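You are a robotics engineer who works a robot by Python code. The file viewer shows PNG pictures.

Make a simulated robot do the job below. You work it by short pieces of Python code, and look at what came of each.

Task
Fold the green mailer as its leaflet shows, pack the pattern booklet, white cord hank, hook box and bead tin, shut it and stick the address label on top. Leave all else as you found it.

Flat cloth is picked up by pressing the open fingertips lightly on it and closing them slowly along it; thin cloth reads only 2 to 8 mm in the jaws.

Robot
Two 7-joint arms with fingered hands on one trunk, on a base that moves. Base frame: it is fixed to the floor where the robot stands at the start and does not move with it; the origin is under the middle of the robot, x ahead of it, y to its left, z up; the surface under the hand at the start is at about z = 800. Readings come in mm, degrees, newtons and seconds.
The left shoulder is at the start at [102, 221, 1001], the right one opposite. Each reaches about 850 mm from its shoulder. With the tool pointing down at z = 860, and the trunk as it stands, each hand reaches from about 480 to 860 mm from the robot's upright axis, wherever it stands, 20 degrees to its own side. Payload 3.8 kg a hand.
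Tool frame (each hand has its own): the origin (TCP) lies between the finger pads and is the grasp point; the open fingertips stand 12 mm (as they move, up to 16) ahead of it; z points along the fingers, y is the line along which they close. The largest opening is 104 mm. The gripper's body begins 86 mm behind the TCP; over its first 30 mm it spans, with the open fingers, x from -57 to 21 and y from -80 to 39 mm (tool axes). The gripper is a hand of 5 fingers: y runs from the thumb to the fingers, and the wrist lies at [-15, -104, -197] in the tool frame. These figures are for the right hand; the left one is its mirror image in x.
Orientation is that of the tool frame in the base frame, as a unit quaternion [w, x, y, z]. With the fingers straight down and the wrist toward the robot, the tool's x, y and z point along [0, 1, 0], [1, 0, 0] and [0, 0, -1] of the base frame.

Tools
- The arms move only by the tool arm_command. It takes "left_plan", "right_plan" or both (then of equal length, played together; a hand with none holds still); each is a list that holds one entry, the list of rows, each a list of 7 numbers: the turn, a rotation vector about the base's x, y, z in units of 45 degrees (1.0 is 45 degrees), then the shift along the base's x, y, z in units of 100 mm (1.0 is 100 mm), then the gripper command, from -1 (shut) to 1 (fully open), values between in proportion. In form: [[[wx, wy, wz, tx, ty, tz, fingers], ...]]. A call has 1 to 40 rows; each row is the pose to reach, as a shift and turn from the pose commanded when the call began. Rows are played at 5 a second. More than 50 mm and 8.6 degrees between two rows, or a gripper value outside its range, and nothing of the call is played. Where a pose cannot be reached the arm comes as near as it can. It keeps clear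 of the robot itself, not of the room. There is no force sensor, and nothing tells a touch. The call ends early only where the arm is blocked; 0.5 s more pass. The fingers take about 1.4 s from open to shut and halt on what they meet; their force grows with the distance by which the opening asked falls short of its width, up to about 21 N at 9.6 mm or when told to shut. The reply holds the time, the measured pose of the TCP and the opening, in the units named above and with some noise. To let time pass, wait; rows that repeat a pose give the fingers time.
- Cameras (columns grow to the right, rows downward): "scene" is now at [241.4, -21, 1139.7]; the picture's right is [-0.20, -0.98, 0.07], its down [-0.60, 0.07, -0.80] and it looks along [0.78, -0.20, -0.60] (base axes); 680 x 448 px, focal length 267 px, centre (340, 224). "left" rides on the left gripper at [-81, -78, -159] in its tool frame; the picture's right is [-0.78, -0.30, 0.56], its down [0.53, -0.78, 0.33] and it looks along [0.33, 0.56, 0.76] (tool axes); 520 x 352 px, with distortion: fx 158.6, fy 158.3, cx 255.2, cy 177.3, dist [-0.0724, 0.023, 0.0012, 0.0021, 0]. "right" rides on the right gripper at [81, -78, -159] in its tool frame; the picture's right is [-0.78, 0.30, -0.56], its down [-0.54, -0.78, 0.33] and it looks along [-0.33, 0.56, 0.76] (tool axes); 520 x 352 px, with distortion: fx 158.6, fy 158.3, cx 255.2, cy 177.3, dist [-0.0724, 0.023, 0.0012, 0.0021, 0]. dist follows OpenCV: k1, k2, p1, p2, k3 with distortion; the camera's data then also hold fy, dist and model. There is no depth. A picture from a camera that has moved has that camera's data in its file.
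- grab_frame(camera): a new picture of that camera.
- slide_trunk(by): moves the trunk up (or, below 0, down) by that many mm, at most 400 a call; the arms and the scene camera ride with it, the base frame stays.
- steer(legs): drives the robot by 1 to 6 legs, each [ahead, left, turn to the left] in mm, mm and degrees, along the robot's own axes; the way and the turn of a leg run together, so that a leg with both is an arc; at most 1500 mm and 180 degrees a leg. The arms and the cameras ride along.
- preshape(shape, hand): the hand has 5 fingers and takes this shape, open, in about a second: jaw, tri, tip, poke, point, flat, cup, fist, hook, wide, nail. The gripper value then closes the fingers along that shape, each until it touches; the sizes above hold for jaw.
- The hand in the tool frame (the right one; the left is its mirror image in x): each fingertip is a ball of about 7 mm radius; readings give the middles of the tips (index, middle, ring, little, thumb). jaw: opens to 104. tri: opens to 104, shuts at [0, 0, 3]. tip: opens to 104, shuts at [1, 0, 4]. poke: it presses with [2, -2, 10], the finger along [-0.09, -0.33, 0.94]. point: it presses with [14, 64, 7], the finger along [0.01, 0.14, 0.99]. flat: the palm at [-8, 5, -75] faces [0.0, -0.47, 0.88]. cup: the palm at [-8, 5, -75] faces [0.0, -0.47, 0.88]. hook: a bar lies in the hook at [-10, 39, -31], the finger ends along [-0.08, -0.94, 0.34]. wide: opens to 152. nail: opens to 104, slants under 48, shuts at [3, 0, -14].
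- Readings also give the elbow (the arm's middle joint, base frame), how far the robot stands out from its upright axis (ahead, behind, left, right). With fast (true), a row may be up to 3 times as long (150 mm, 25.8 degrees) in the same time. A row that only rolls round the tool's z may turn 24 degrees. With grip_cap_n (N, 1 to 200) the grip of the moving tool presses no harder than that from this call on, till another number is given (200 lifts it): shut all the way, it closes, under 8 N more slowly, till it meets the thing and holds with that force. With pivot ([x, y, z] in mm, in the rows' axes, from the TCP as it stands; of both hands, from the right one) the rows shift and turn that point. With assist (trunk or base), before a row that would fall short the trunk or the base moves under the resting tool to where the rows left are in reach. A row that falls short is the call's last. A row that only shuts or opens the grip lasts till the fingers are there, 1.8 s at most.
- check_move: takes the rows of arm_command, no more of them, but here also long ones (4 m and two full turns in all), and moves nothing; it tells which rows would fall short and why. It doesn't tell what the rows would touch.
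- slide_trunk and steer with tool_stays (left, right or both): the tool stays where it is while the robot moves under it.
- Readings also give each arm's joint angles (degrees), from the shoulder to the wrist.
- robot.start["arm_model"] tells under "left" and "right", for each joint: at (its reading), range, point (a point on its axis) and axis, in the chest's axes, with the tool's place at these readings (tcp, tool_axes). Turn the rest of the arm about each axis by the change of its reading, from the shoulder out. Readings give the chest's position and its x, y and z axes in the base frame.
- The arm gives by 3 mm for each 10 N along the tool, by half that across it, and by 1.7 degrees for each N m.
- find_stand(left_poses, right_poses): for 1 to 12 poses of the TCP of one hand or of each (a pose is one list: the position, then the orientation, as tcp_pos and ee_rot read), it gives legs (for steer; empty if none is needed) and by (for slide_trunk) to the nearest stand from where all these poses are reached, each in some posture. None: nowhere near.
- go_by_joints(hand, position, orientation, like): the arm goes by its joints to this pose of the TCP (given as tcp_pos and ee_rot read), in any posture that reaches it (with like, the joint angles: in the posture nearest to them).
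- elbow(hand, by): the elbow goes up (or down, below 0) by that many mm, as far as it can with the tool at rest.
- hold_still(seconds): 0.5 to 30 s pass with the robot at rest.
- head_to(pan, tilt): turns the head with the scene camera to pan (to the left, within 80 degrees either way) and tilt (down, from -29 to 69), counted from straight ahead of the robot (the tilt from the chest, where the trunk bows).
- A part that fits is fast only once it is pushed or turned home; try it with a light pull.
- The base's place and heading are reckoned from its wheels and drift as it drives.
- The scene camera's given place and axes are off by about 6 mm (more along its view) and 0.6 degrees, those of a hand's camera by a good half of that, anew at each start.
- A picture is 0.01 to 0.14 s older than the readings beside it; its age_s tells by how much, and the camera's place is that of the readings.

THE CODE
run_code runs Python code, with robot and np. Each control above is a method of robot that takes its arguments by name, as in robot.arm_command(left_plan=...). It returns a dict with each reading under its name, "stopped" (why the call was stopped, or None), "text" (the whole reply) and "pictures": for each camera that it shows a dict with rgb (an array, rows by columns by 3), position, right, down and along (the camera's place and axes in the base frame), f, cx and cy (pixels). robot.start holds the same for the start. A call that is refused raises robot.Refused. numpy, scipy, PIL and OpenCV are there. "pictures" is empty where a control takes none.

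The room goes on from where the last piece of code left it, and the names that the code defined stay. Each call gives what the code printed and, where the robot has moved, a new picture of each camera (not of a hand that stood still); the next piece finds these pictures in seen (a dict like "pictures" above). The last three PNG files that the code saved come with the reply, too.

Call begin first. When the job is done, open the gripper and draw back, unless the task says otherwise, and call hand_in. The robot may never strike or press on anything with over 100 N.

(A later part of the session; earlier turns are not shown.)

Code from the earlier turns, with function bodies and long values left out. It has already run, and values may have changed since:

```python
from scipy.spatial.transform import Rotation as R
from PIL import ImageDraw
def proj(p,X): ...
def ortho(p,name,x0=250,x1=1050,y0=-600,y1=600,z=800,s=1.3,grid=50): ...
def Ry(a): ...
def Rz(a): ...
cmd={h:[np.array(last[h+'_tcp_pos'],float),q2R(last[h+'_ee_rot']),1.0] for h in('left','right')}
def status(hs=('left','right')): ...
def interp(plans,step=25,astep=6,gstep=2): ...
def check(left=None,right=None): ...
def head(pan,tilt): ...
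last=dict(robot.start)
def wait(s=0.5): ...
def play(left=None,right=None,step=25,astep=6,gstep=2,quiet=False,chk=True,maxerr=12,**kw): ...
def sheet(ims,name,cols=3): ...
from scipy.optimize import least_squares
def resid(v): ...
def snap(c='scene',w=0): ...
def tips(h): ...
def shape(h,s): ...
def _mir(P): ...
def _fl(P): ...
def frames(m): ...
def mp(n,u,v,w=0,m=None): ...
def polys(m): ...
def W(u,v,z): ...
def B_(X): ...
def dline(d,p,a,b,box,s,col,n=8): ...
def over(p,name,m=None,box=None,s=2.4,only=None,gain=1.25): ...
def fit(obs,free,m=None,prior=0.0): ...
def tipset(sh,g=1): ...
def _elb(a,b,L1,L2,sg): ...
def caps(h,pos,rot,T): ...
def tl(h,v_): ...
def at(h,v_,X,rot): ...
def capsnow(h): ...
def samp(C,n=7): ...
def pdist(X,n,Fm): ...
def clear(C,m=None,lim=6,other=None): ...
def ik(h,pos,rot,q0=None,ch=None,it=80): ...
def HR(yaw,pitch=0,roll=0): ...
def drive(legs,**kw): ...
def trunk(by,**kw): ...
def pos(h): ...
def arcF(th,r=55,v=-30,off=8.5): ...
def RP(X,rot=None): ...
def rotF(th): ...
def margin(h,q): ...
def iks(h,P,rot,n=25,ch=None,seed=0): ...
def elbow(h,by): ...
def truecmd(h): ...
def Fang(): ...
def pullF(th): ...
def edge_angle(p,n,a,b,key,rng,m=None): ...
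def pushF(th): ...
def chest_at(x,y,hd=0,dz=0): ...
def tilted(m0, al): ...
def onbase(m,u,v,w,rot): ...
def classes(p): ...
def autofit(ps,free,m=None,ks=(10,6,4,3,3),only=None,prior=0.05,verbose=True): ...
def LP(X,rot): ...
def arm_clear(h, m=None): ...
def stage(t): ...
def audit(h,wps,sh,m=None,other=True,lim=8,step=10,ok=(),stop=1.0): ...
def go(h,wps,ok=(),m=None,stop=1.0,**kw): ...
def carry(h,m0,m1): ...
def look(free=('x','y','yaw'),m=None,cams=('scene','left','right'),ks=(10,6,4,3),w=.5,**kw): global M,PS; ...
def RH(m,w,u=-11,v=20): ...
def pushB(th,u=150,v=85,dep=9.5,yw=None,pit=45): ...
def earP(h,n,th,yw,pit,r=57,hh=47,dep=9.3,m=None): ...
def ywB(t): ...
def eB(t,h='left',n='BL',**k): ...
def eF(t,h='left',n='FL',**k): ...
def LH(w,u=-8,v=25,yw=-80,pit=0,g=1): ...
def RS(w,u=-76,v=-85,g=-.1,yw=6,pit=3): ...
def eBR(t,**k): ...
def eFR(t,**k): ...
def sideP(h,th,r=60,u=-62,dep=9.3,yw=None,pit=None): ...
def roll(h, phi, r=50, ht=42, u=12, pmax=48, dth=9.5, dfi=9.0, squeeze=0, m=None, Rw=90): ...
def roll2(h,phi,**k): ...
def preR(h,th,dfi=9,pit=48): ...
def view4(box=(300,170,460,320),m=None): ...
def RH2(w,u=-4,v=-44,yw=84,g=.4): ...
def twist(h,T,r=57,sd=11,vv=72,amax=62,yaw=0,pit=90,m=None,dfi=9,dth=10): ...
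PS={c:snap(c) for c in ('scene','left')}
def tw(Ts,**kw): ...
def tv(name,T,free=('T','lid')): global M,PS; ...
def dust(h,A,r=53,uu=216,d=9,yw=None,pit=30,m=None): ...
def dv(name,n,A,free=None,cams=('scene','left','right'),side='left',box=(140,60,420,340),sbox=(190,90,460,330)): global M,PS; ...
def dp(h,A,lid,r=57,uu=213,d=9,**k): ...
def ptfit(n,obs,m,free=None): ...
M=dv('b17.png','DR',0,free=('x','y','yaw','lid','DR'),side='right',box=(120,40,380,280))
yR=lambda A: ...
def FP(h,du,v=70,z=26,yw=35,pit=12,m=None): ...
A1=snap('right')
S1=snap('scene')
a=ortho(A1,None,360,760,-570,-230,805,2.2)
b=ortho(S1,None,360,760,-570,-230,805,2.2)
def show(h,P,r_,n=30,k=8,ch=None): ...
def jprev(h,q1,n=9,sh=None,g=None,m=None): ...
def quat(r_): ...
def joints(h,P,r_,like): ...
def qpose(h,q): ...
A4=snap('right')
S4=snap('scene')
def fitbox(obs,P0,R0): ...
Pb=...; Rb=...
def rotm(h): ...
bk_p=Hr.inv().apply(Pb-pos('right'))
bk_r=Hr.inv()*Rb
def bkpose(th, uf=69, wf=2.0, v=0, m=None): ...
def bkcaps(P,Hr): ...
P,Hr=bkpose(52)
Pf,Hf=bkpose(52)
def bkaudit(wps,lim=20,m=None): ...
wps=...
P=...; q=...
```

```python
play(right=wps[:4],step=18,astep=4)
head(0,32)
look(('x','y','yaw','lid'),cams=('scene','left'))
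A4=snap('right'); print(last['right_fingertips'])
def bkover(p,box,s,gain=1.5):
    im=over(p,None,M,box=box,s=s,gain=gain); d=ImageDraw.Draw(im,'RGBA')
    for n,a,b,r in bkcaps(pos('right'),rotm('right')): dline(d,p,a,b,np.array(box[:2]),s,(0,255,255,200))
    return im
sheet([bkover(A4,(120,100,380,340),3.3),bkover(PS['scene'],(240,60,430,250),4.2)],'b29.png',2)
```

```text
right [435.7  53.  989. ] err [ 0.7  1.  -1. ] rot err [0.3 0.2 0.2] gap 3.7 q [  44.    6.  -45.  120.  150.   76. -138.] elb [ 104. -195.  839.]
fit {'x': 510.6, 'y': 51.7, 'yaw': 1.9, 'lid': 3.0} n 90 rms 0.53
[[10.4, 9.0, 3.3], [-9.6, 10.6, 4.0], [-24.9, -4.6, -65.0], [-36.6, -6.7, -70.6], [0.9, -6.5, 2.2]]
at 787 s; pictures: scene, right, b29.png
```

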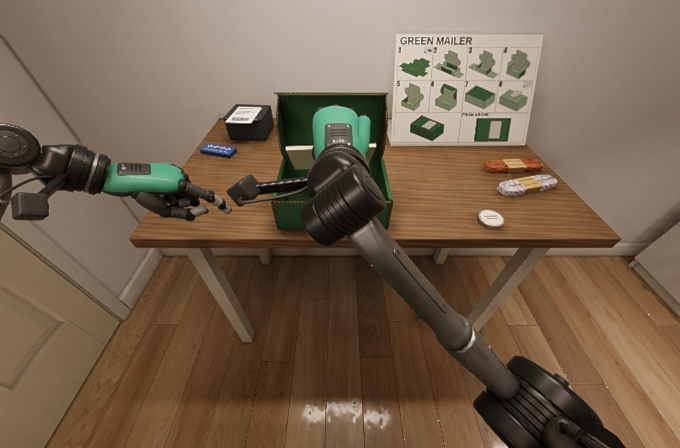

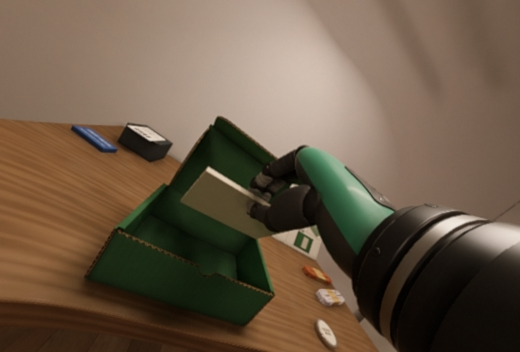

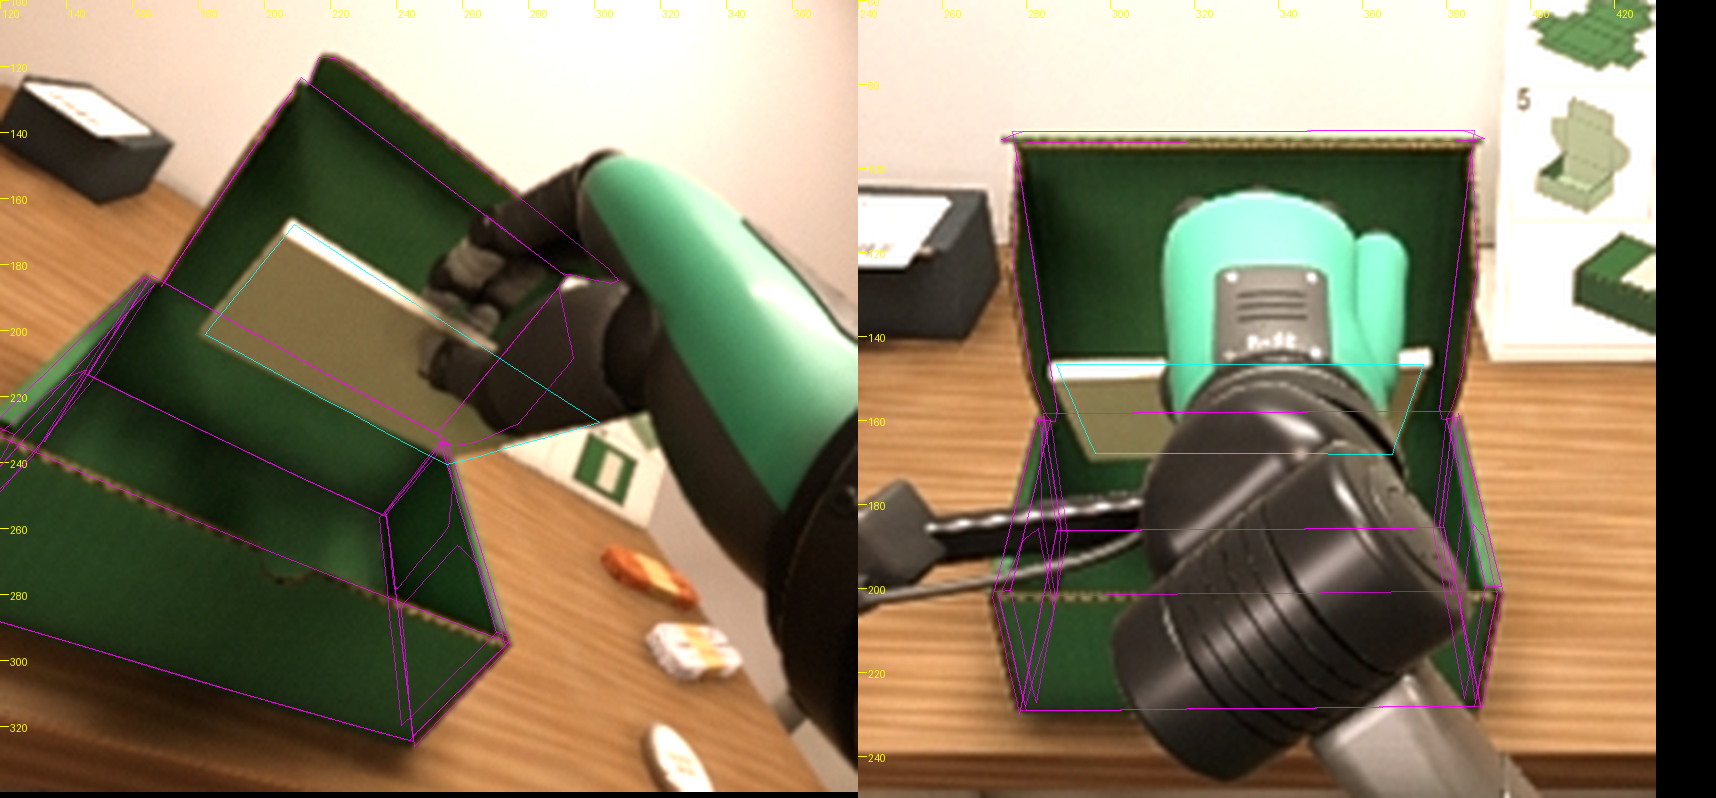

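```python
def thpose(th,pit,a,o,uf=73,v=0):
    t=np.radians(th); d=np.array([np.cos(t),-np.sin(t)]); n=np.array([np.sin(t),np.cos(t)])
    e=np.array([uf,1.5])-105*d; c=e+a*d-7.5*n; Hr=HR(M['yaw'],pit)
    X=mp('base',c[0],v,c[1]); return (X-Hr.apply([0,-o,2.8]),Hr,(o-7)/26.3-1)
Pf,Hf=bkpose(52,uf=71,wf=2.5)
low=[thpose(50,44,11,20),thpose(43,31,13,22),thpose(35,20,14,26),thpose(27,11,13,30),thpose(22,7,4,32),thpose(20,5,-8,32)]
for w in low: print(B_(w[0]).round(),B_(w[0]+w[1].apply([0,7+(w[2]+1)*26.3,4])).round(),clear(caps('right',w[0],w[1],tipset('tri',w[2])),M,30))
_=check(right=[(Pf+[-25,0,50],Hf,-1),(Pf,Hf,-1)]+low+[(low[-1][0]+[0,0,90],low[-1][1],-.2)])
```

```text
[ 19.  -0. 886.] [ 36.   0. 897.] {'F': ('thumb1', 25.6)}
[ 18.   0. 874.] [ 39.   0. 882.] {'F': ('thumb1', 27.4), 'lid': ('middle1', 24.8)}
[ 18.  -0. 861.] [ 43.   0. 866.] {'F': ('thumb1', 29.2), 'B': ('middle2', 22.0), 'lid': ('middle1', 14.3)}
[ 17.   0. 847.] [ 47.   0. 848.] {'base': ('thumb2', 27.1), 'B': ('middle1', 7.7), 'lid': ('middle1', 6.9), 'table': ('thumb2', 29.4)}
[  8.  -0. 841.] [ 40.   0. 840.] {'base': ('thumb2', 22.9), 'F': ('thumb1', 24.4), 'B': ('middle1', 11.6), 'lid': ('middle1', 12.0), 'table': ('thumb2', 25.2)}
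[ -4.  -0. 840.] [ 28.  -0. 839.] {'base': ('thumb2', 23.6), 'F': ('thumb1', 14.2), 'B': ('middle1', 22.3), 'lid': ('middle1', 23.1), 'table': ('thumb2', 25.9)}
every row is in reach
right fingertips at the last pose, as now bent (base frame): [[516.0, 62.0, 927.0], [517.0, 43.0, 926.0], [497.0, 26.0, 994.0], [496.0, 14.0, 1000.0], [501.0, 51.0, 927.0]]
at 787 s; pictures: scene
```

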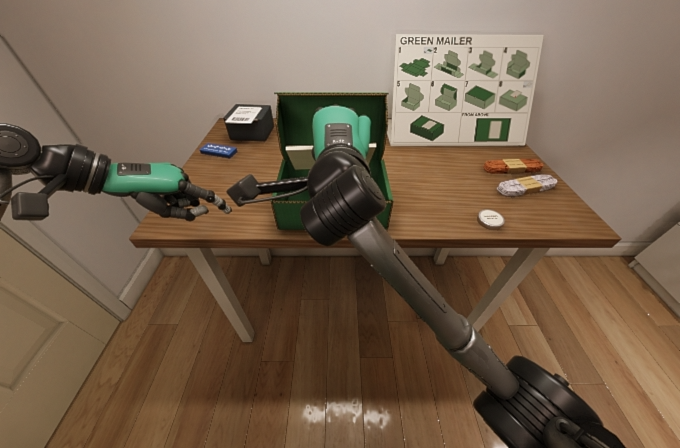

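```python
play(right=[(Pf+[-25,0,50],Hf,-1),(Pf+[-3,0,6],Hf,-1),(Pf,Hf,-1)],step=12)
wait(.5); A4=snap('right'); L4=snap('left'); print(last['right_fingertips'])
sheet([bkover(A4,(120,100,380,340),3.3),bkover(L4,(200,20,380,200),4.2)],'b30.png',2)
```

```text
right [522.3  53.8 882.2] err [ 1.5 -0.3  0.8] rot err [ 0.3  0.2 -0.2] gap 3.7 q [  44.    6.  -45.   96.  144.   56. -123.] elb [  95. -200.  838.]
[[10.4, 9.0, 3.3], [-10.3, 8.6, 4.6], [-24.9, -4.6, -65.0], [-36.6, -6.7, -70.6], [1.5, -5.8, 1.9]]
at 790 s; pictures: scene, right, b30.png
```

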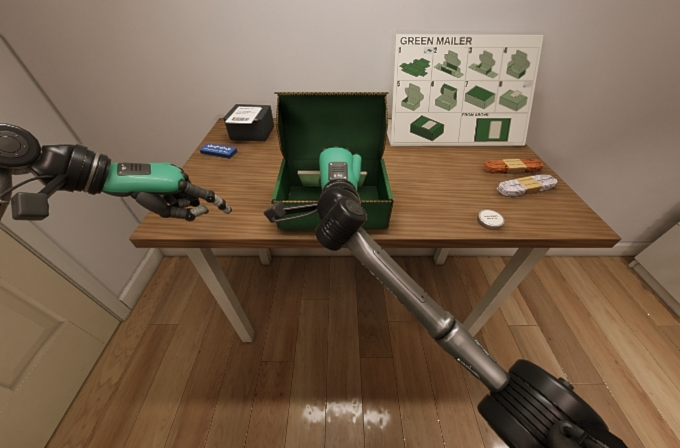

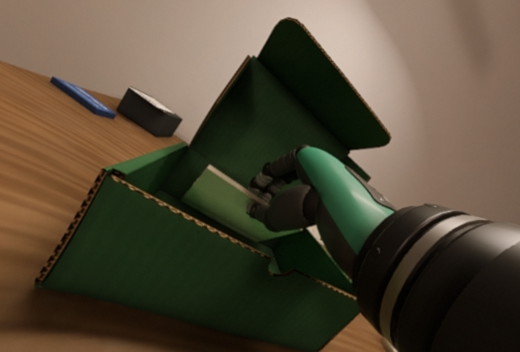

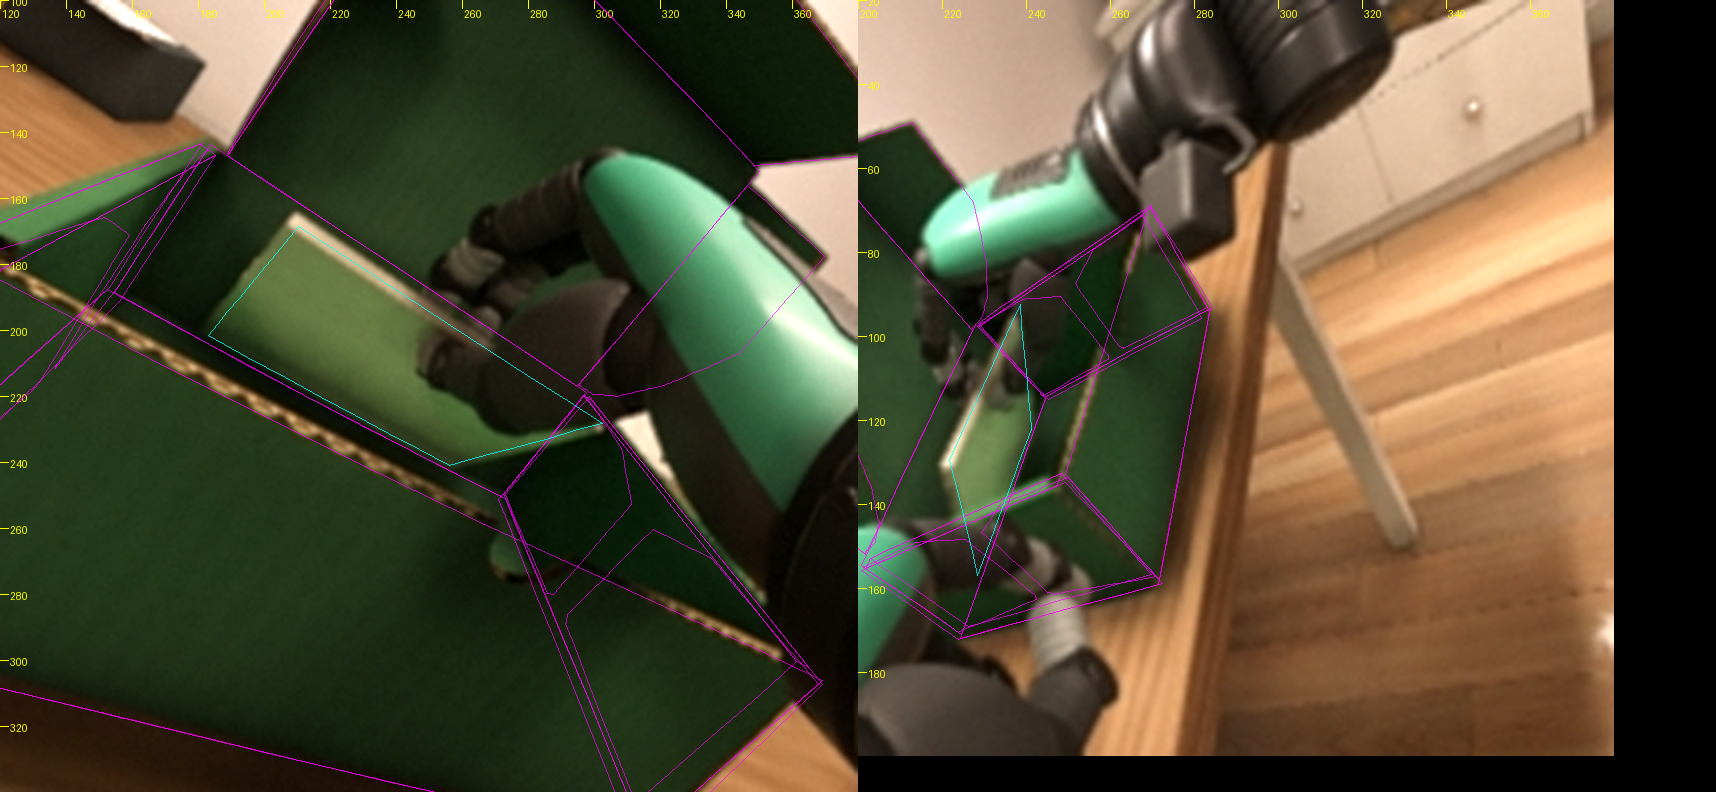

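```python
play(right=[(Pf+[0,0,-1.5],Hf,-1),(Pf+[0,0,-1.5],Hf,-.55),(Pf+[0,0,-1.5],Hf,-.55)])
A5=snap('right')
low=[thpose(42,33,12,21),thpose(35,20,13,25),thpose(27,11,11,28),thpose(22,7,4,30),thpose(20,5,-8,30)]
play(right=low[:3],step=8,astep=4); A6=snap('right')
play(right=low[3:],step=6,astep=4); wait(.5); A7=snap('right')
sheet([over(p,None,0,box=(130,120,330,300),s=3.3,gain=2.2) for p in (A5,A6,A7)],'b31.png',3)
```

```text
right [522.1  55.2 879.1] err [ 1.3  1.1 -0.8] rot err [ 0.3  0.2 -0.2] gap 22.7 q [  43.    7.  -45.   96.  144.   55. -123.] elb [  95. -200.  838.]
right [521.6  53.4 845.1] err [-1.8  1.3 -2. ] rot err [0.5 0.1 0. ] gap 40.5 q [  50.  -14.  -22.   82.  165.   77. -157.] elb [ 121. -102.  876.]
right [504.6  51.5 839.4] err [ 0.1  0.  -0.6] rot err [ 0.3 -0.1 -0. ] gap 44.2 q [  50.  -17.  -19.   82.  164.   83. -160.] elb [119. -92. 874.]
at 797 s; pictures: scene, right, b31.png
```

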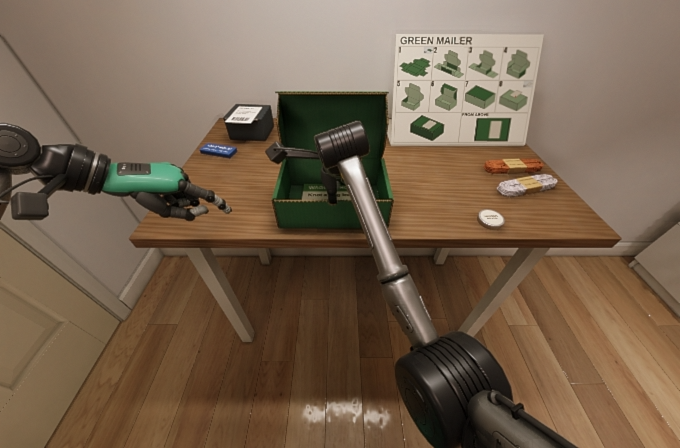

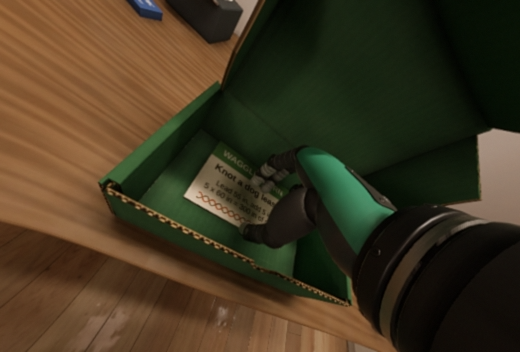

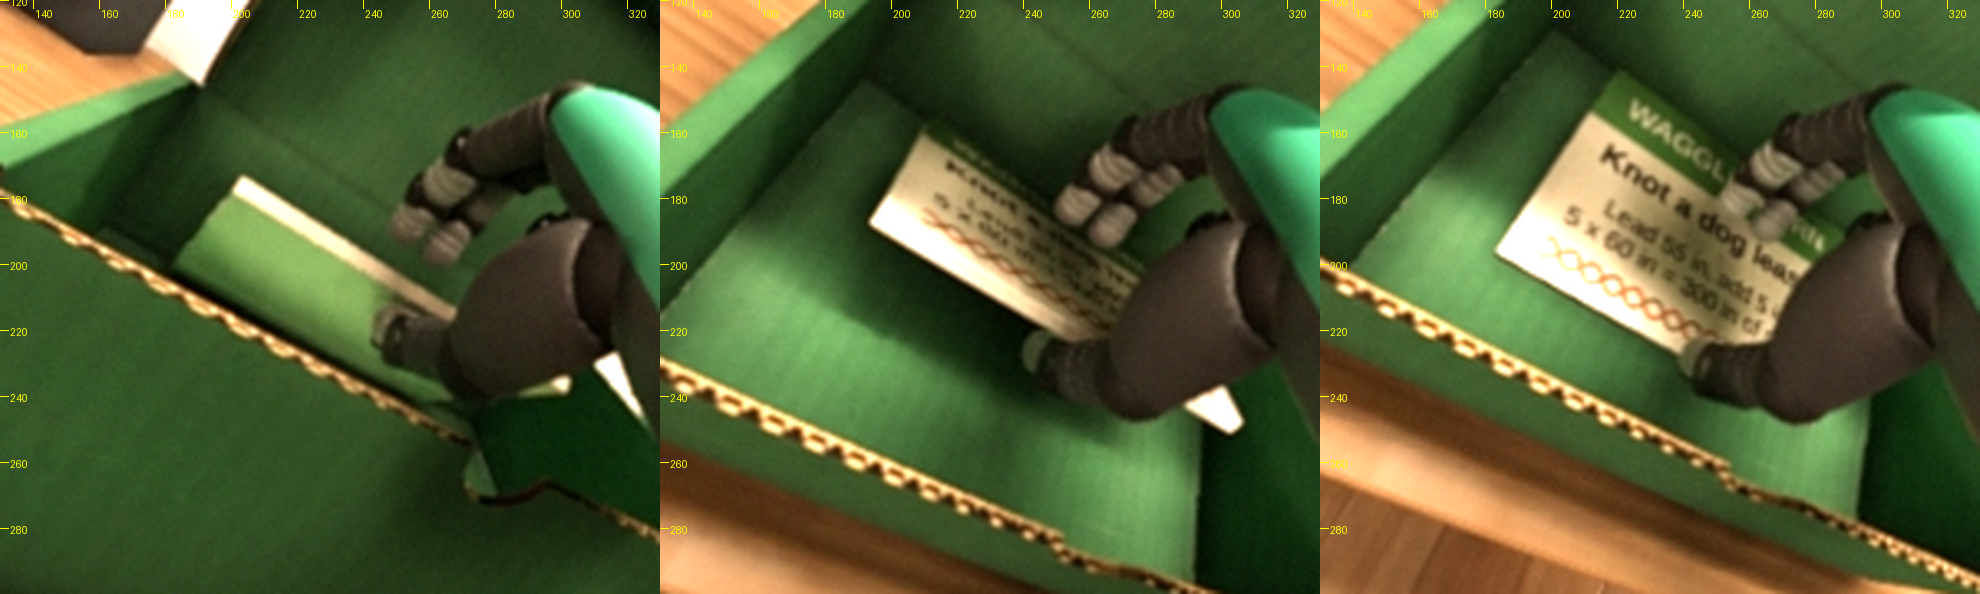

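```python
y0=M['yaw']
wps=[(*onbase(M,-5,0,60,HR(0,12)),-.4),(*onbase(M,-20,0,105,HR(0,25)),-.4),(*onbase(M,-55,-10,130,HR(5,30)),-.4),(np.array([450,-130,945.]),HR(10,30),-.4),(np.array([480,-280,960.]),HR(15,25),-.4)]
go('right',wps)
show('right',[480,-280,960],HR(15,25),k=5)
```

```text
audit right 47 {}
CHECK (21 rows): right hand would fall short: row 10, 11, 12, 13, 14, 15, 16, 17, 18, 19, 20, 21 (row 10: joint 5, 7 at its end (1 is at the shoulder); short by 26.0 mm and 1.0 degrees; another posture of the arm reaches the last pose; with assist the robot looks for a place from which the rows are in reach)
right fingertips at the last pose, as now bent (base frame): [[506.0, -264.0, 968.0], [510.0, -281.0, 968.0], [458.0, -312.0, 1006.0], [458.0, -324.0, 1011.0], [454.0, -287.0, 944.0]]
Traceback (most recent call last):
  File "code136", line 3, in <module>
    go('right',wps)
    ~~^^^^^^^^^^^^^
  File "code48", line 11, in go
    audit(h,wps,last[h+'_shape'],m,ok=ok,stop=stop); return play(**{h:wps},**kw)
                                                            ~~~~^^^^^^^^^^^^^^^^
  File "code9", line 9, in play
    print('CHECK (%d rows):'%len(idx),t); raise RuntimeError('not in reach, nothing moved')
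                                          ^^^^^^^^^^^^^^^^^^^^^^^^^^^^^^^^^^^^^^^^^^^^^^^^^
RuntimeError: not in reach, nothing moved
at 797 s; pictures: scene
```

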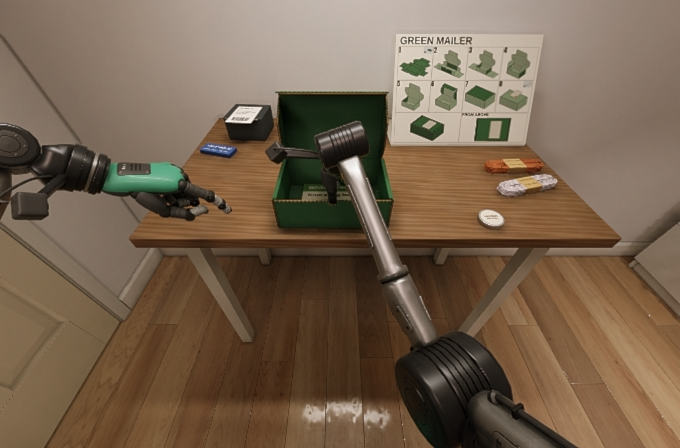

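```python
wps=[(*onbase(M,-5,0,60,HR(0,14)),-.4),(*onbase(M,-20,0,105,HR(0,30)),-.4),(np.array([440,50,970.]),Hf,-.4),(np.array([405,40,970.]),HR(2,68),-.4),(np.array([400,-200,955.]),HR(3,78),-.4),(np.array([420,-300,960.]),HR(3,78),-.4)]
go('right',wps)
show('right',[480,-330,960],HR(15,10),k=5)
```

```text
audit right 58 {}
right [ 420.9 -300.2  958.4] err [ 0.9 -0.2 -1.6] rot err [0.1 0.1 0.4] gap 31.4 q [-11.  67.   2. 120.  94.  41. -38.] elb [ -90. -454.  964.]
   51 [111.  74. -90.  93.  88. -50.   6.] [  35. -460. 1094.]
   47 [ 62.  63. -27.  93.  71. -68.   2.] [  56. -440. 1005.]
   37 [ 55.  51. -11.  93.  61. -78.  -3.] [  75. -411.  960.]
   36 [ 54.  50.  -9.  93.  59. -79.  -4.] [  78. -406.  955.]
   35 [ 54.  49.  -8.  93.  59. -80.  -4.] [  79. -404.  952.]
at 803 s; pictures: scene, right
```

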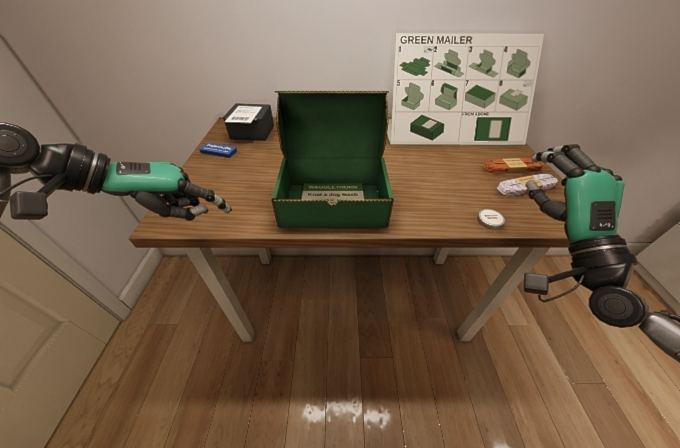

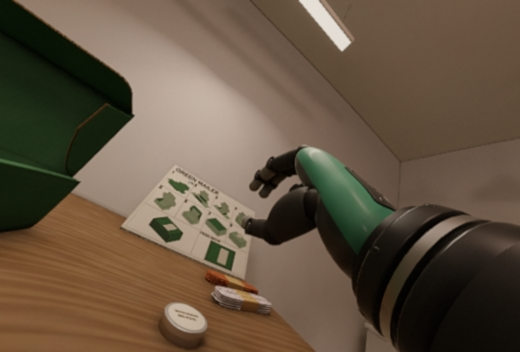

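```python
Pt=np.array([500,-330,975.]); q1,e,el=ik('right',Pt,HR(15,10),[60,60,-25,93,70,-70,0]); print(q1.round(),e)
jprev('right',q1,7)
joints('right',Pt,HR(15,10),q1)
```

```text
[ 67.  57. -26.  88.  68. -73.  -1.] 0.010157145754134785
0.0 [ 419. -301.  960.] z [ 1.   0.1 -0.2] y [0.2 0.  1. ] {}
0.17 [ 455. -278.  954.] z [ 0.9  0.2 -0.3] y [0.3 0.1 0.9] {}
0.33 [ 484. -266.  945.] z [ 0.8  0.3 -0.5] y [0.5 0.2 0.9] {}
0.5 [ 504. -266.  939.] z [ 0.7  0.3 -0.7] y [0.6 0.3 0.7] {}
0.67 [ 515. -278.  939.] z [ 0.5  0.2 -0.8] y [0.7 0.3 0.6] {}
0.83 [ 514. -301.  950.] z [ 0.4  0.1 -0.9] y [0.9 0.3 0.4] {}
1.0 [ 500. -330.  975.] z [ 0.2  0.  -1. ] y [0.9 0.2 0.2] {}
None []
right [ 500.3 -329.6  975.4] err [0. 0. 0.] rot err [0. 0. 0.] gap 31.4 q [ 67.  57. -27.  88.  68. -72.  -1.] elb [  78. -426. 1000.]
at 806 s; pictures: scene, right
```

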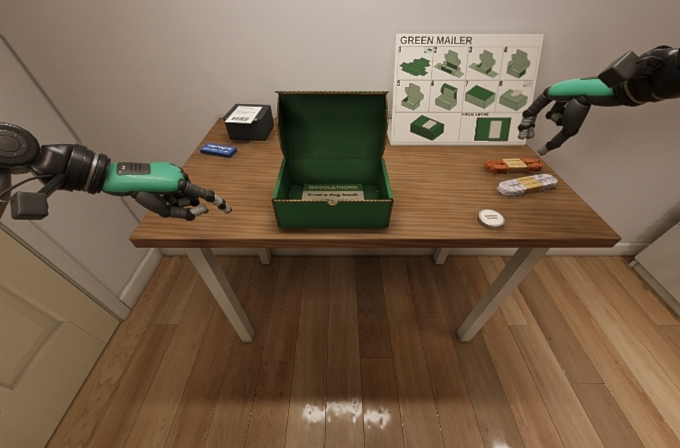

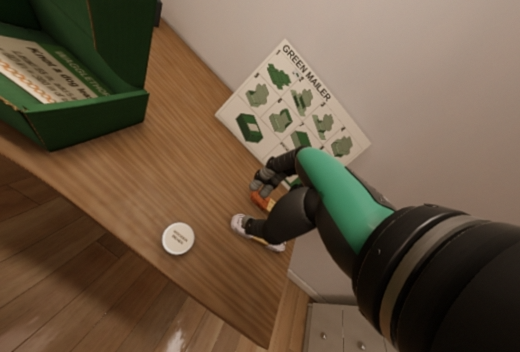

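```python
go('left',[(cmd['left'][0]+[0,40,70],None,1)])
drive([[100,0,0]])
shape('right','jaw')
go('right',[(np.array([560,-440,950.]),HR(18,0),0),(np.array([570,-550,900.]),HR(25,-8),0)])
head(-40,35); wait(.6)
A1=snap('right'); S1=snap('scene')
a=ortho(A1,None,420,740,-570,-250,822,2.7,grid=20); b=ortho(S1,None,420,740,-570,-250,822,2.7,grid=20)
sheet([a,b],'b32.png',2); print(A1['position'],S1['position'])
```

```text
audit left 9 {}
left [373.5 339.4 947.4] err [-1.3 -0.6  0.7] rot err [ 0.2 -0.1  0. ] gap 95.8 q [ 43.  50.   3. 100.  91. -93. -40.] elb [ 48. 481. 933.]
None [] [-44.8, 35.8, -0.1]
right jaw 100.7 [[5.9, 57.0, 3.0], [-10.8, 56.6, 4.5], [-26.9, 49.4, 2.5], [-43.1, 47.8, -14.9], [-0.6, -59.2, 1.7]]
audit right 26 {}
CHECK (10 rows): right hand would fall short: row 10 (row 10: the arm is stretched; short by 8.0 mm and 1.0 degrees; the last pose is in reach with the trunk moved by -50.0 mm; with assist the robot looks for a place from which the rows are in reach)
right fingertips at the last pose, as now bent (base frame): [[617.0, -521.0, 890.0], [624.0, -536.0, 888.0], [625.0, -554.0, 891.0], [633.0, -567.0, 908.0], [515.0, -575.0, 906.0]]
Traceback (most recent call last):
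  File "code139", line 4, in <module>
    go('right',[(np.array([560,-440,950.]),HR(18,0),0),(np.array([570,-550,900.]),HR(25,-8),0)])
    ~~^^^^^^^^^^^^^^^^^^^^^^^^^^^^^^^^^^^^^^^^^^^^^^^^^^^^^^^^^^^^^^^^^^^^^^^^^^^^^^^^^^^^^^^^^^
  File "code48", line 11, in go
    audit(h,wps,last[h+'_shape'],m,ok=ok,stop=stop); return play(**{h:wps},**kw)
                                                            ~~~~^^^^^^^^^^^^^^^^
  File "code9", line 9, in play
    print('CHECK (%d rows):'%len(idx),t); raise RuntimeError('not in reach, nothing moved')
                                          ^^^^^^^^^^^^^^^^^^^^^^^^^^^^^^^^^^^^^^^^^^^^^^^^^
RuntimeError: not in reach, nothing moved
at 811 s; pictures: scene, right, left
```

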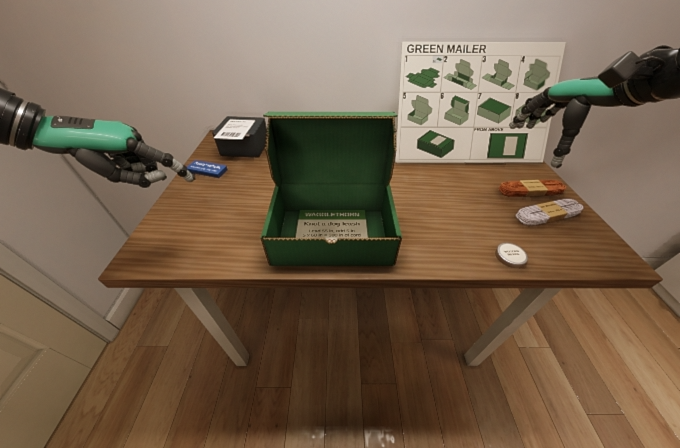

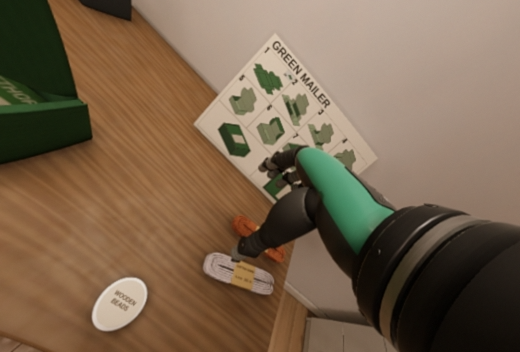

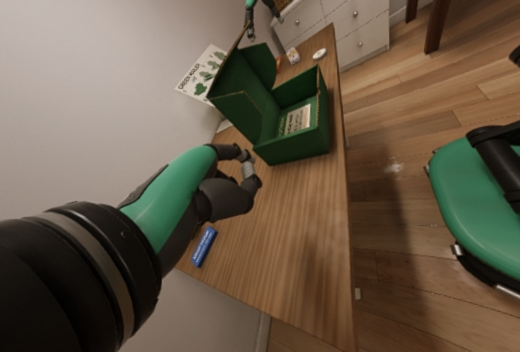

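```python
A0=snap('right')
go('right',[(np.array([625,-385,905.]),HR(18,3),0)])
head(-40,35); wait(.6)
A1=snap('right'); S1=snap('scene')
sheet([ortho(p,None,420,740,-550,-250,822,2.1,grid=20) for p in (A0,A1,S1)],'b32.png',3); print(A1['position'],S1['position'])
sheet([over(A0,None,0,box=(190,200,300,310),s=7,gain=1.3),over(A1,None,0,box=(180,190,320,330),s=5.5,gain=1.3)],'b33.png',2)
```

```text
audit right 10 {}
right [ 624.1 -382.4  903.8] err [-0.9  2.6 -1.2] rot err [0.  0.  0.1] gap 55.9 q [ 70.  52. -30.  68.  70. -72. -18.] elb [ 205. -405.  996.]
[ 513.3 -332.  1057.4] [ 111.8  -20.2 1216.4]
at 814 s; pictures: scene, right, b32.png, b33.png
```

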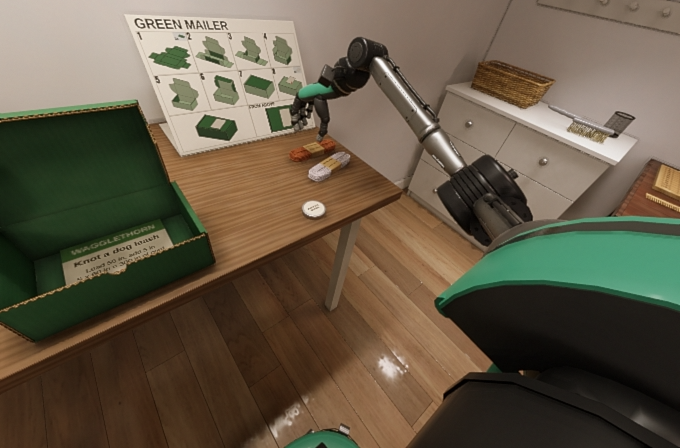

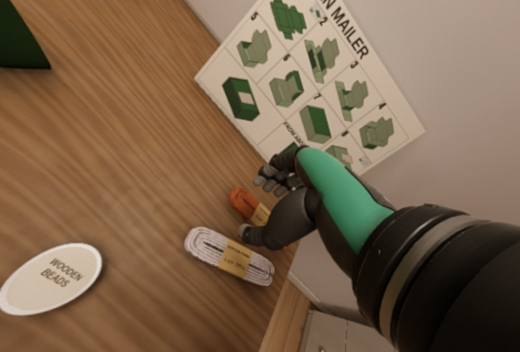

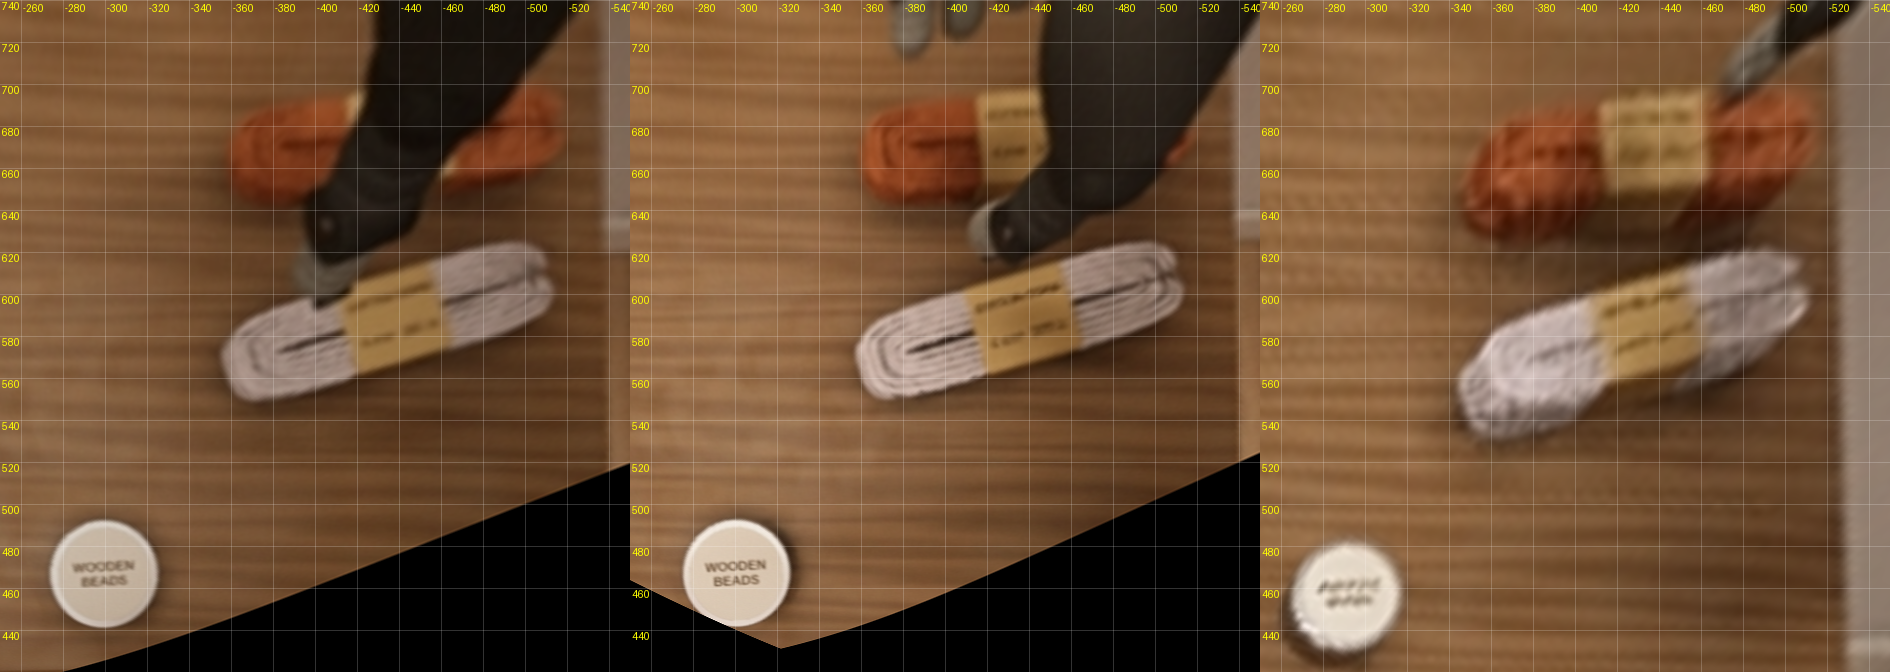

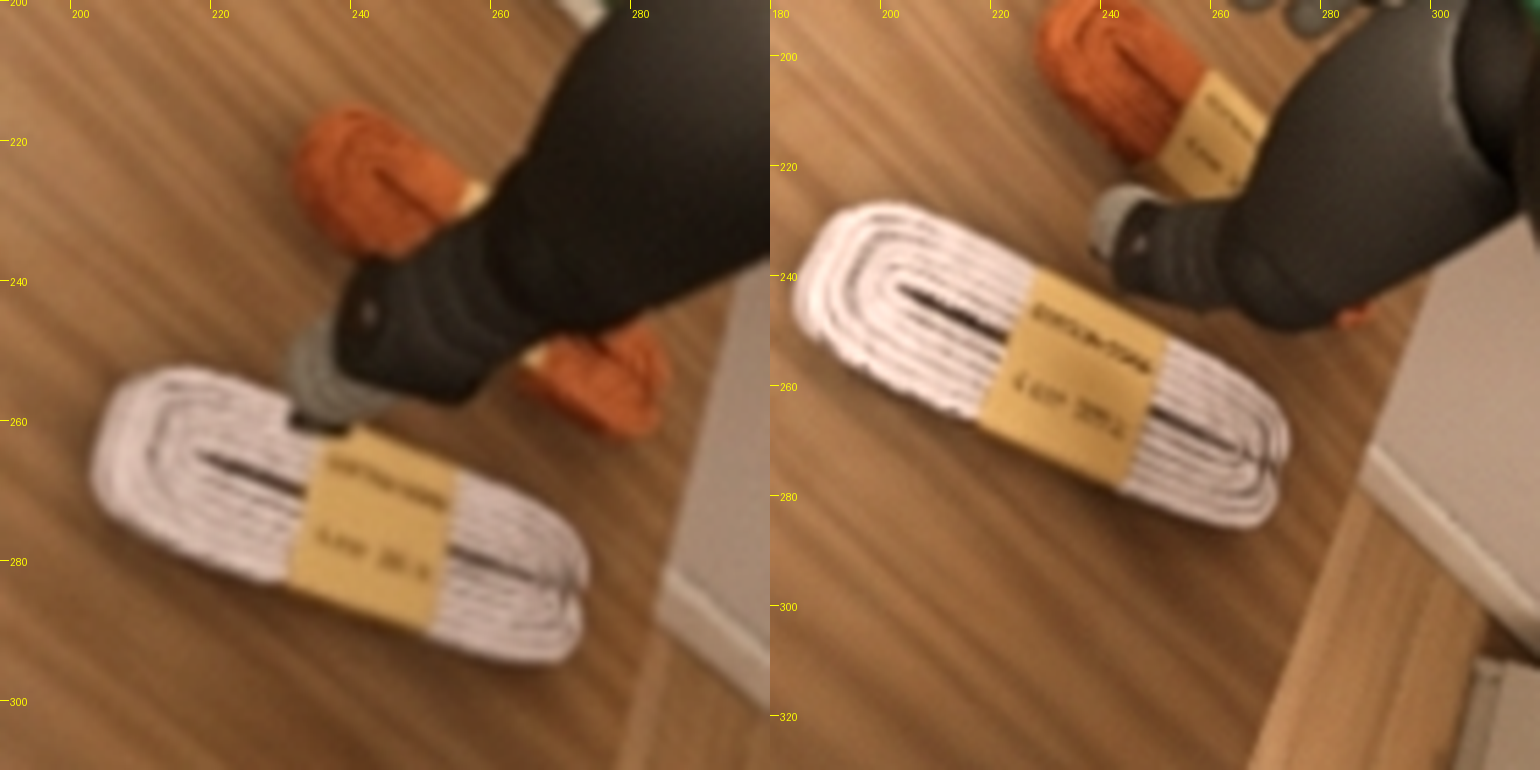

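```python
shape('right','tri')
rh=HR(15,3); Ph=np.array([588.5,-437,813.5])
go('right',[(Ph+[0,0,70],rh,0),(Ph+[0,0,28],rh,0)],grip_cap_n=12)
wait(.5); A2=snap('right')
def tipover(p,h,box,s,gain=1.3,extra=()):
    im=over(p,None,0,box=box,s=s,gain=gain); d=ImageDraw.Draw(im,'RGBA'); b=np.array(box[:2])
    for X in tips(h)[[0,1,4]]: dline(d,p,X,np.array([X[0],X[1],800.]),b,s,(0,255,255,255))
    for a,c in extra: dline(d,p,np.array(a,float),np.array(c,float),b,s,(255,0,255,255))
    return im
def rect(c,yaw,a,b,z): 
    P=[np.array([c[0],c[1],z])+Rz(yaw).apply([i*a/2,j*b/2,0]) for i,j in((1,1),(1,-1),(-1,-1),(-1,1))]; return [(P[i],P[(i+1)%4]) for i in range(4)]
tipover(A2,'right',(170,130,350,290),5,extra=rect(Ph,15,40,158,820)).save('b34.png')
```

```text
right tri 99.0 [[9.2, 59.3, 2.9], [-8.9, 59.1, 5.0], [-24.2, -7.4, -49.8], [-37.2, -7.8, -58.0], [0.1, -59.7, 2.6]]
audit right 12 {}
right [ 588.3 -436.8  840.3] err [-0.2  0.2 -1.2] rot err [ 0.2 -0.2 -0.1] gap 54.1 q [ 55.  59. -25.  71.  75. -64. -21.] elb [ 163. -432.  977.]
at 817 s; pictures: scene, right, b34.png
```

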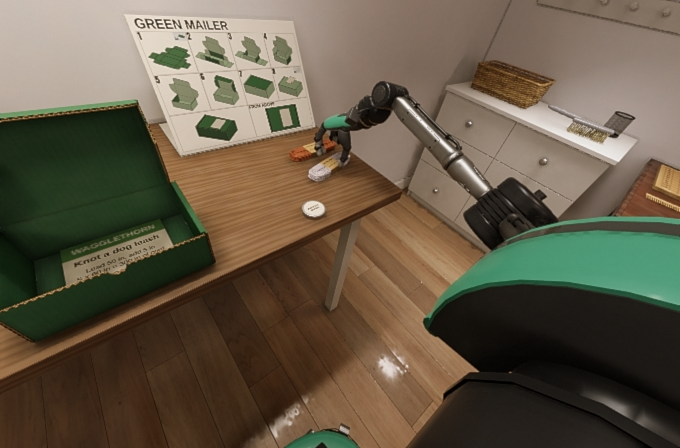

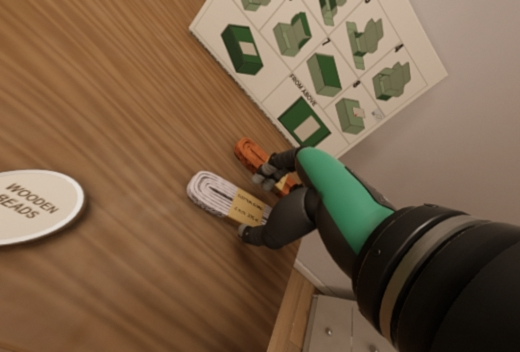

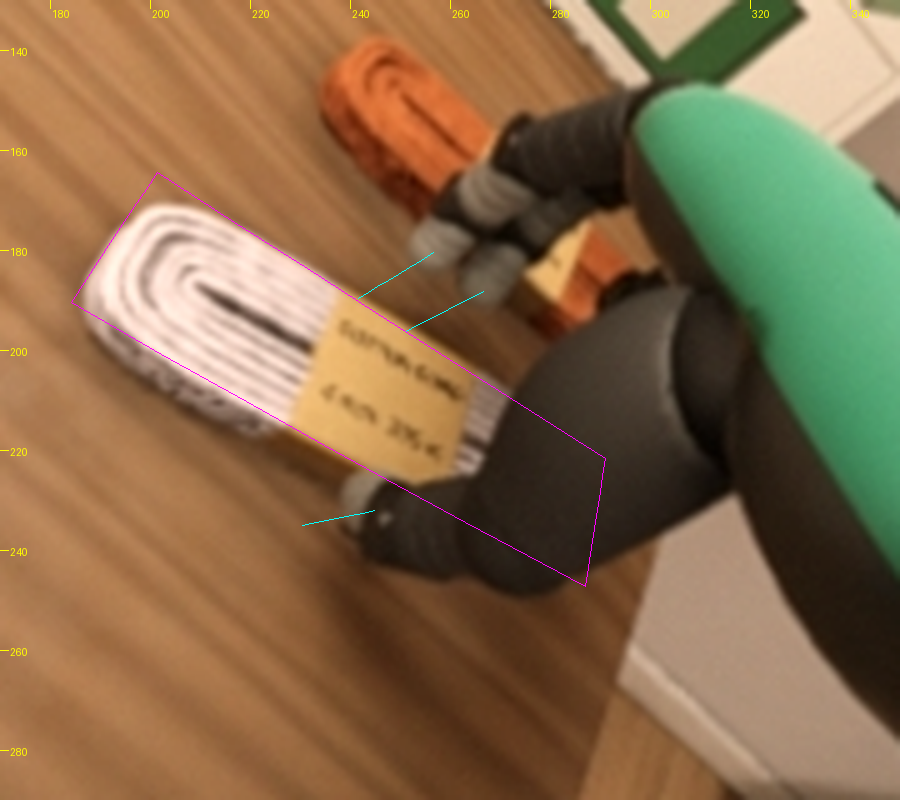

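```python
Ph=np.array([587.5,-437,815.])
play(right=[(Ph,rh,0)],step=8); print(tips('right')[[0,1,4]])
play(right=[(None,None,-1),(None,None,-1)],grip_cap_n=12); wait(.5); status(['right'])
play(right=[(Ph+[0,0,10],None,-1),(Ph+[-5,0,60],None,-1)],step=8); wait(.5)
A2=snap('right'); print(last['right_fingertips'])
c=pos('right'); tipover(A2,'right',(170,130,350,290),5,extra=rect(c,15,40,158,c[2]+6)).save('b35.png')
```

```text
right [ 588.8 -437.4  815.5] err [ 1.3 -0.4  0.5] rot err [ 0.2 -0.2 -0.1] gap 52.3 q [ 53.  58. -24.  70.  75. -61. -23.] elb [ 154. -427.  971.]
[[ 619.  -419.6  814. ]
 [ 623.4 -437.8  813.1]
 [ 556.2 -445.7  810.5]]
right [ 588.7 -437.4  815.4] err [ 1.2 -0.4  0.4] rot err [ 0.1 -0.3 -0.1] gap 39.4 q [ 53.  58. -24.  70.  75. -61. -23.] elb [ 154. -427.  971.]
right [ 588.7 -437.4  815.4] err [ 1.2 -0.4  0.4] rot err [ 0.1 -0.3 -0.1] gap 38.0 q [ 53.  58. -24.  70.  75. -61. -23.] elb [ 154. -427.  971.]
right [ 582.3 -437.7  873.5] err [-0.2 -0.7 -1.5] rot err [ 0.1 -0.3 -0.1] gap 37.0 q [ 57.  61. -25.  74.  76. -67. -19.] elb [ 155. -436.  992.]
[[8.9, 24.8, 3.8], [-8.2, 25.9, 3.9], [-25.3, -3.6, -66.2], [-36.2, -6.3, -70.0], [0.4, -29.4, 2.6]]
at 823 s; pictures: scene, right, b35.png
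```

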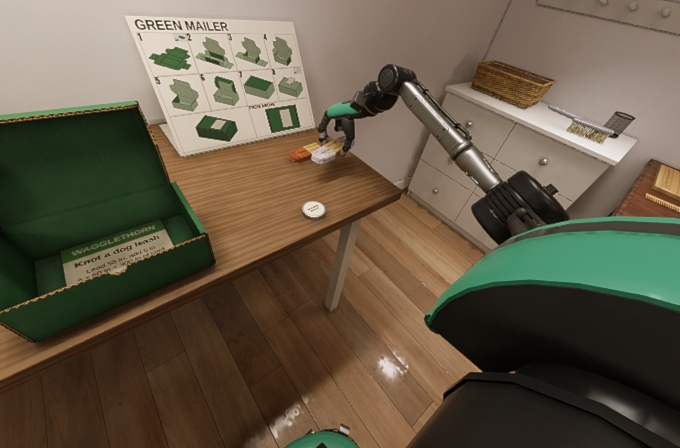

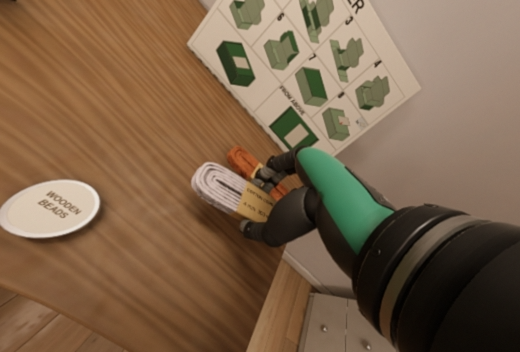

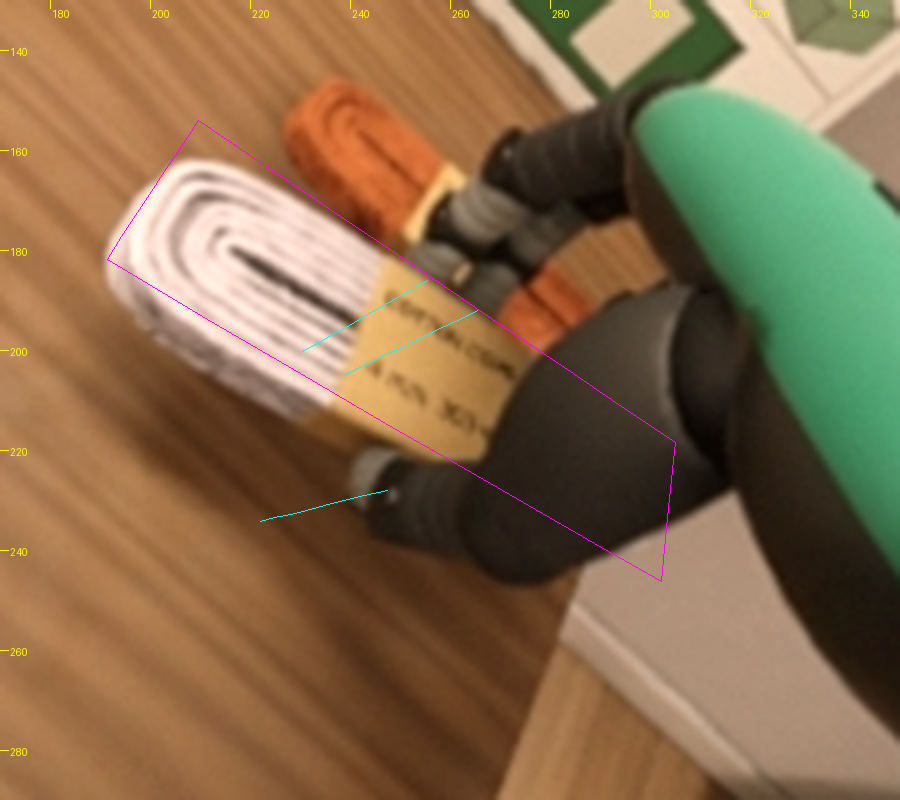

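```python
def objcaps(P,Hr,a,b,h,zb,off=(0,0)):
    # a along closing direction, b across; bottom zb below the TCP
    out=[]
    for z in (zb-2,zb-h+2):
        c=[P+Hr.apply([off[0]+i*(b/2-2),off[1]+j*(a/2-2),z]) for i,j in((1,1),(1,-1),(-1,-1),(-1,1))]; out+=[('obj',c[i],c[(i+1)%4],2) for i in range(4)]
    return out
def oaudit(h,wps,obj,gfix,lim=20):
    seq=interp({h:wps},10,5)[h]; worst={}; oc=capsnow('left' if h=='right' else 'right')
    for k,(P,r_,g) in enumerate(seq):
        for n,val in clear(objcaps(P,r_,*obj)+caps(h,P,r_,tipset(last[h+'_shape'],gfix)),M,lim,oc).items():
            if n not in worst or val[-1]<worst[n][0][-1]: worst[n]=(val,k)
    print(len(seq),worst)
head(0,32); look(('x','y','yaw','lid'),cams=('scene','left'))
ob=lambda u,v,w,yw=0,pit=3,g=-1:(*onbase(M,u,v,w,HR(yw,pit)),g)
wps=[(np.array([500,-330,915.]),HR(15,3),-1),ob(-48,-200,113,12),ob(-48,-40,113,4),ob(-35,0,110),ob(-8,0,90),ob(10,0,50),ob(12,0,22.5)]
oaudit('right',wps,(40,158,20,15.4),-.25); _=check(right=wps)
print(clear(caps('right',*wps[-1][:2],tipset('tri',-.05)),M,20))
```

```text
fit {'x': 515.4, 'y': 50.0, 'yaw': 1.5, 'lid': 3.3} n 155 rms 0.64
67 {'R': (('obj', 17.9), 39), 'R1': (('obj', 17.3), 50), 'F': (('obj', 16.4), 35), 'FR': (('obj', 18.4), 34), 'R2': (('obj', 17.3), 50), 'DR': (('middle1', -3.6), 43), 'lid': (('middle1', 10.5), 63), 'B': (('middle1', 7.8), 66), 'base': (('obj', 5.4), 66), 'table': (('obj', 7.7), 66)}
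every row is in reach
right fingertips at the last pose, as now bent (base frame): [[551.0, 60.0, 822.0], [552.0, 43.0, 822.0], [519.0, 25.0, 890.0], [517.0, 13.0, 894.0], [498.0, 51.0, 820.0]]
{'base': ('thumb2', 8.5), 'B': ('middle1', 4.5), 'lid': ('middle1', 13.7), 'table': ('thumb2', 10.8)}
at 825 s; pictures: scene
```

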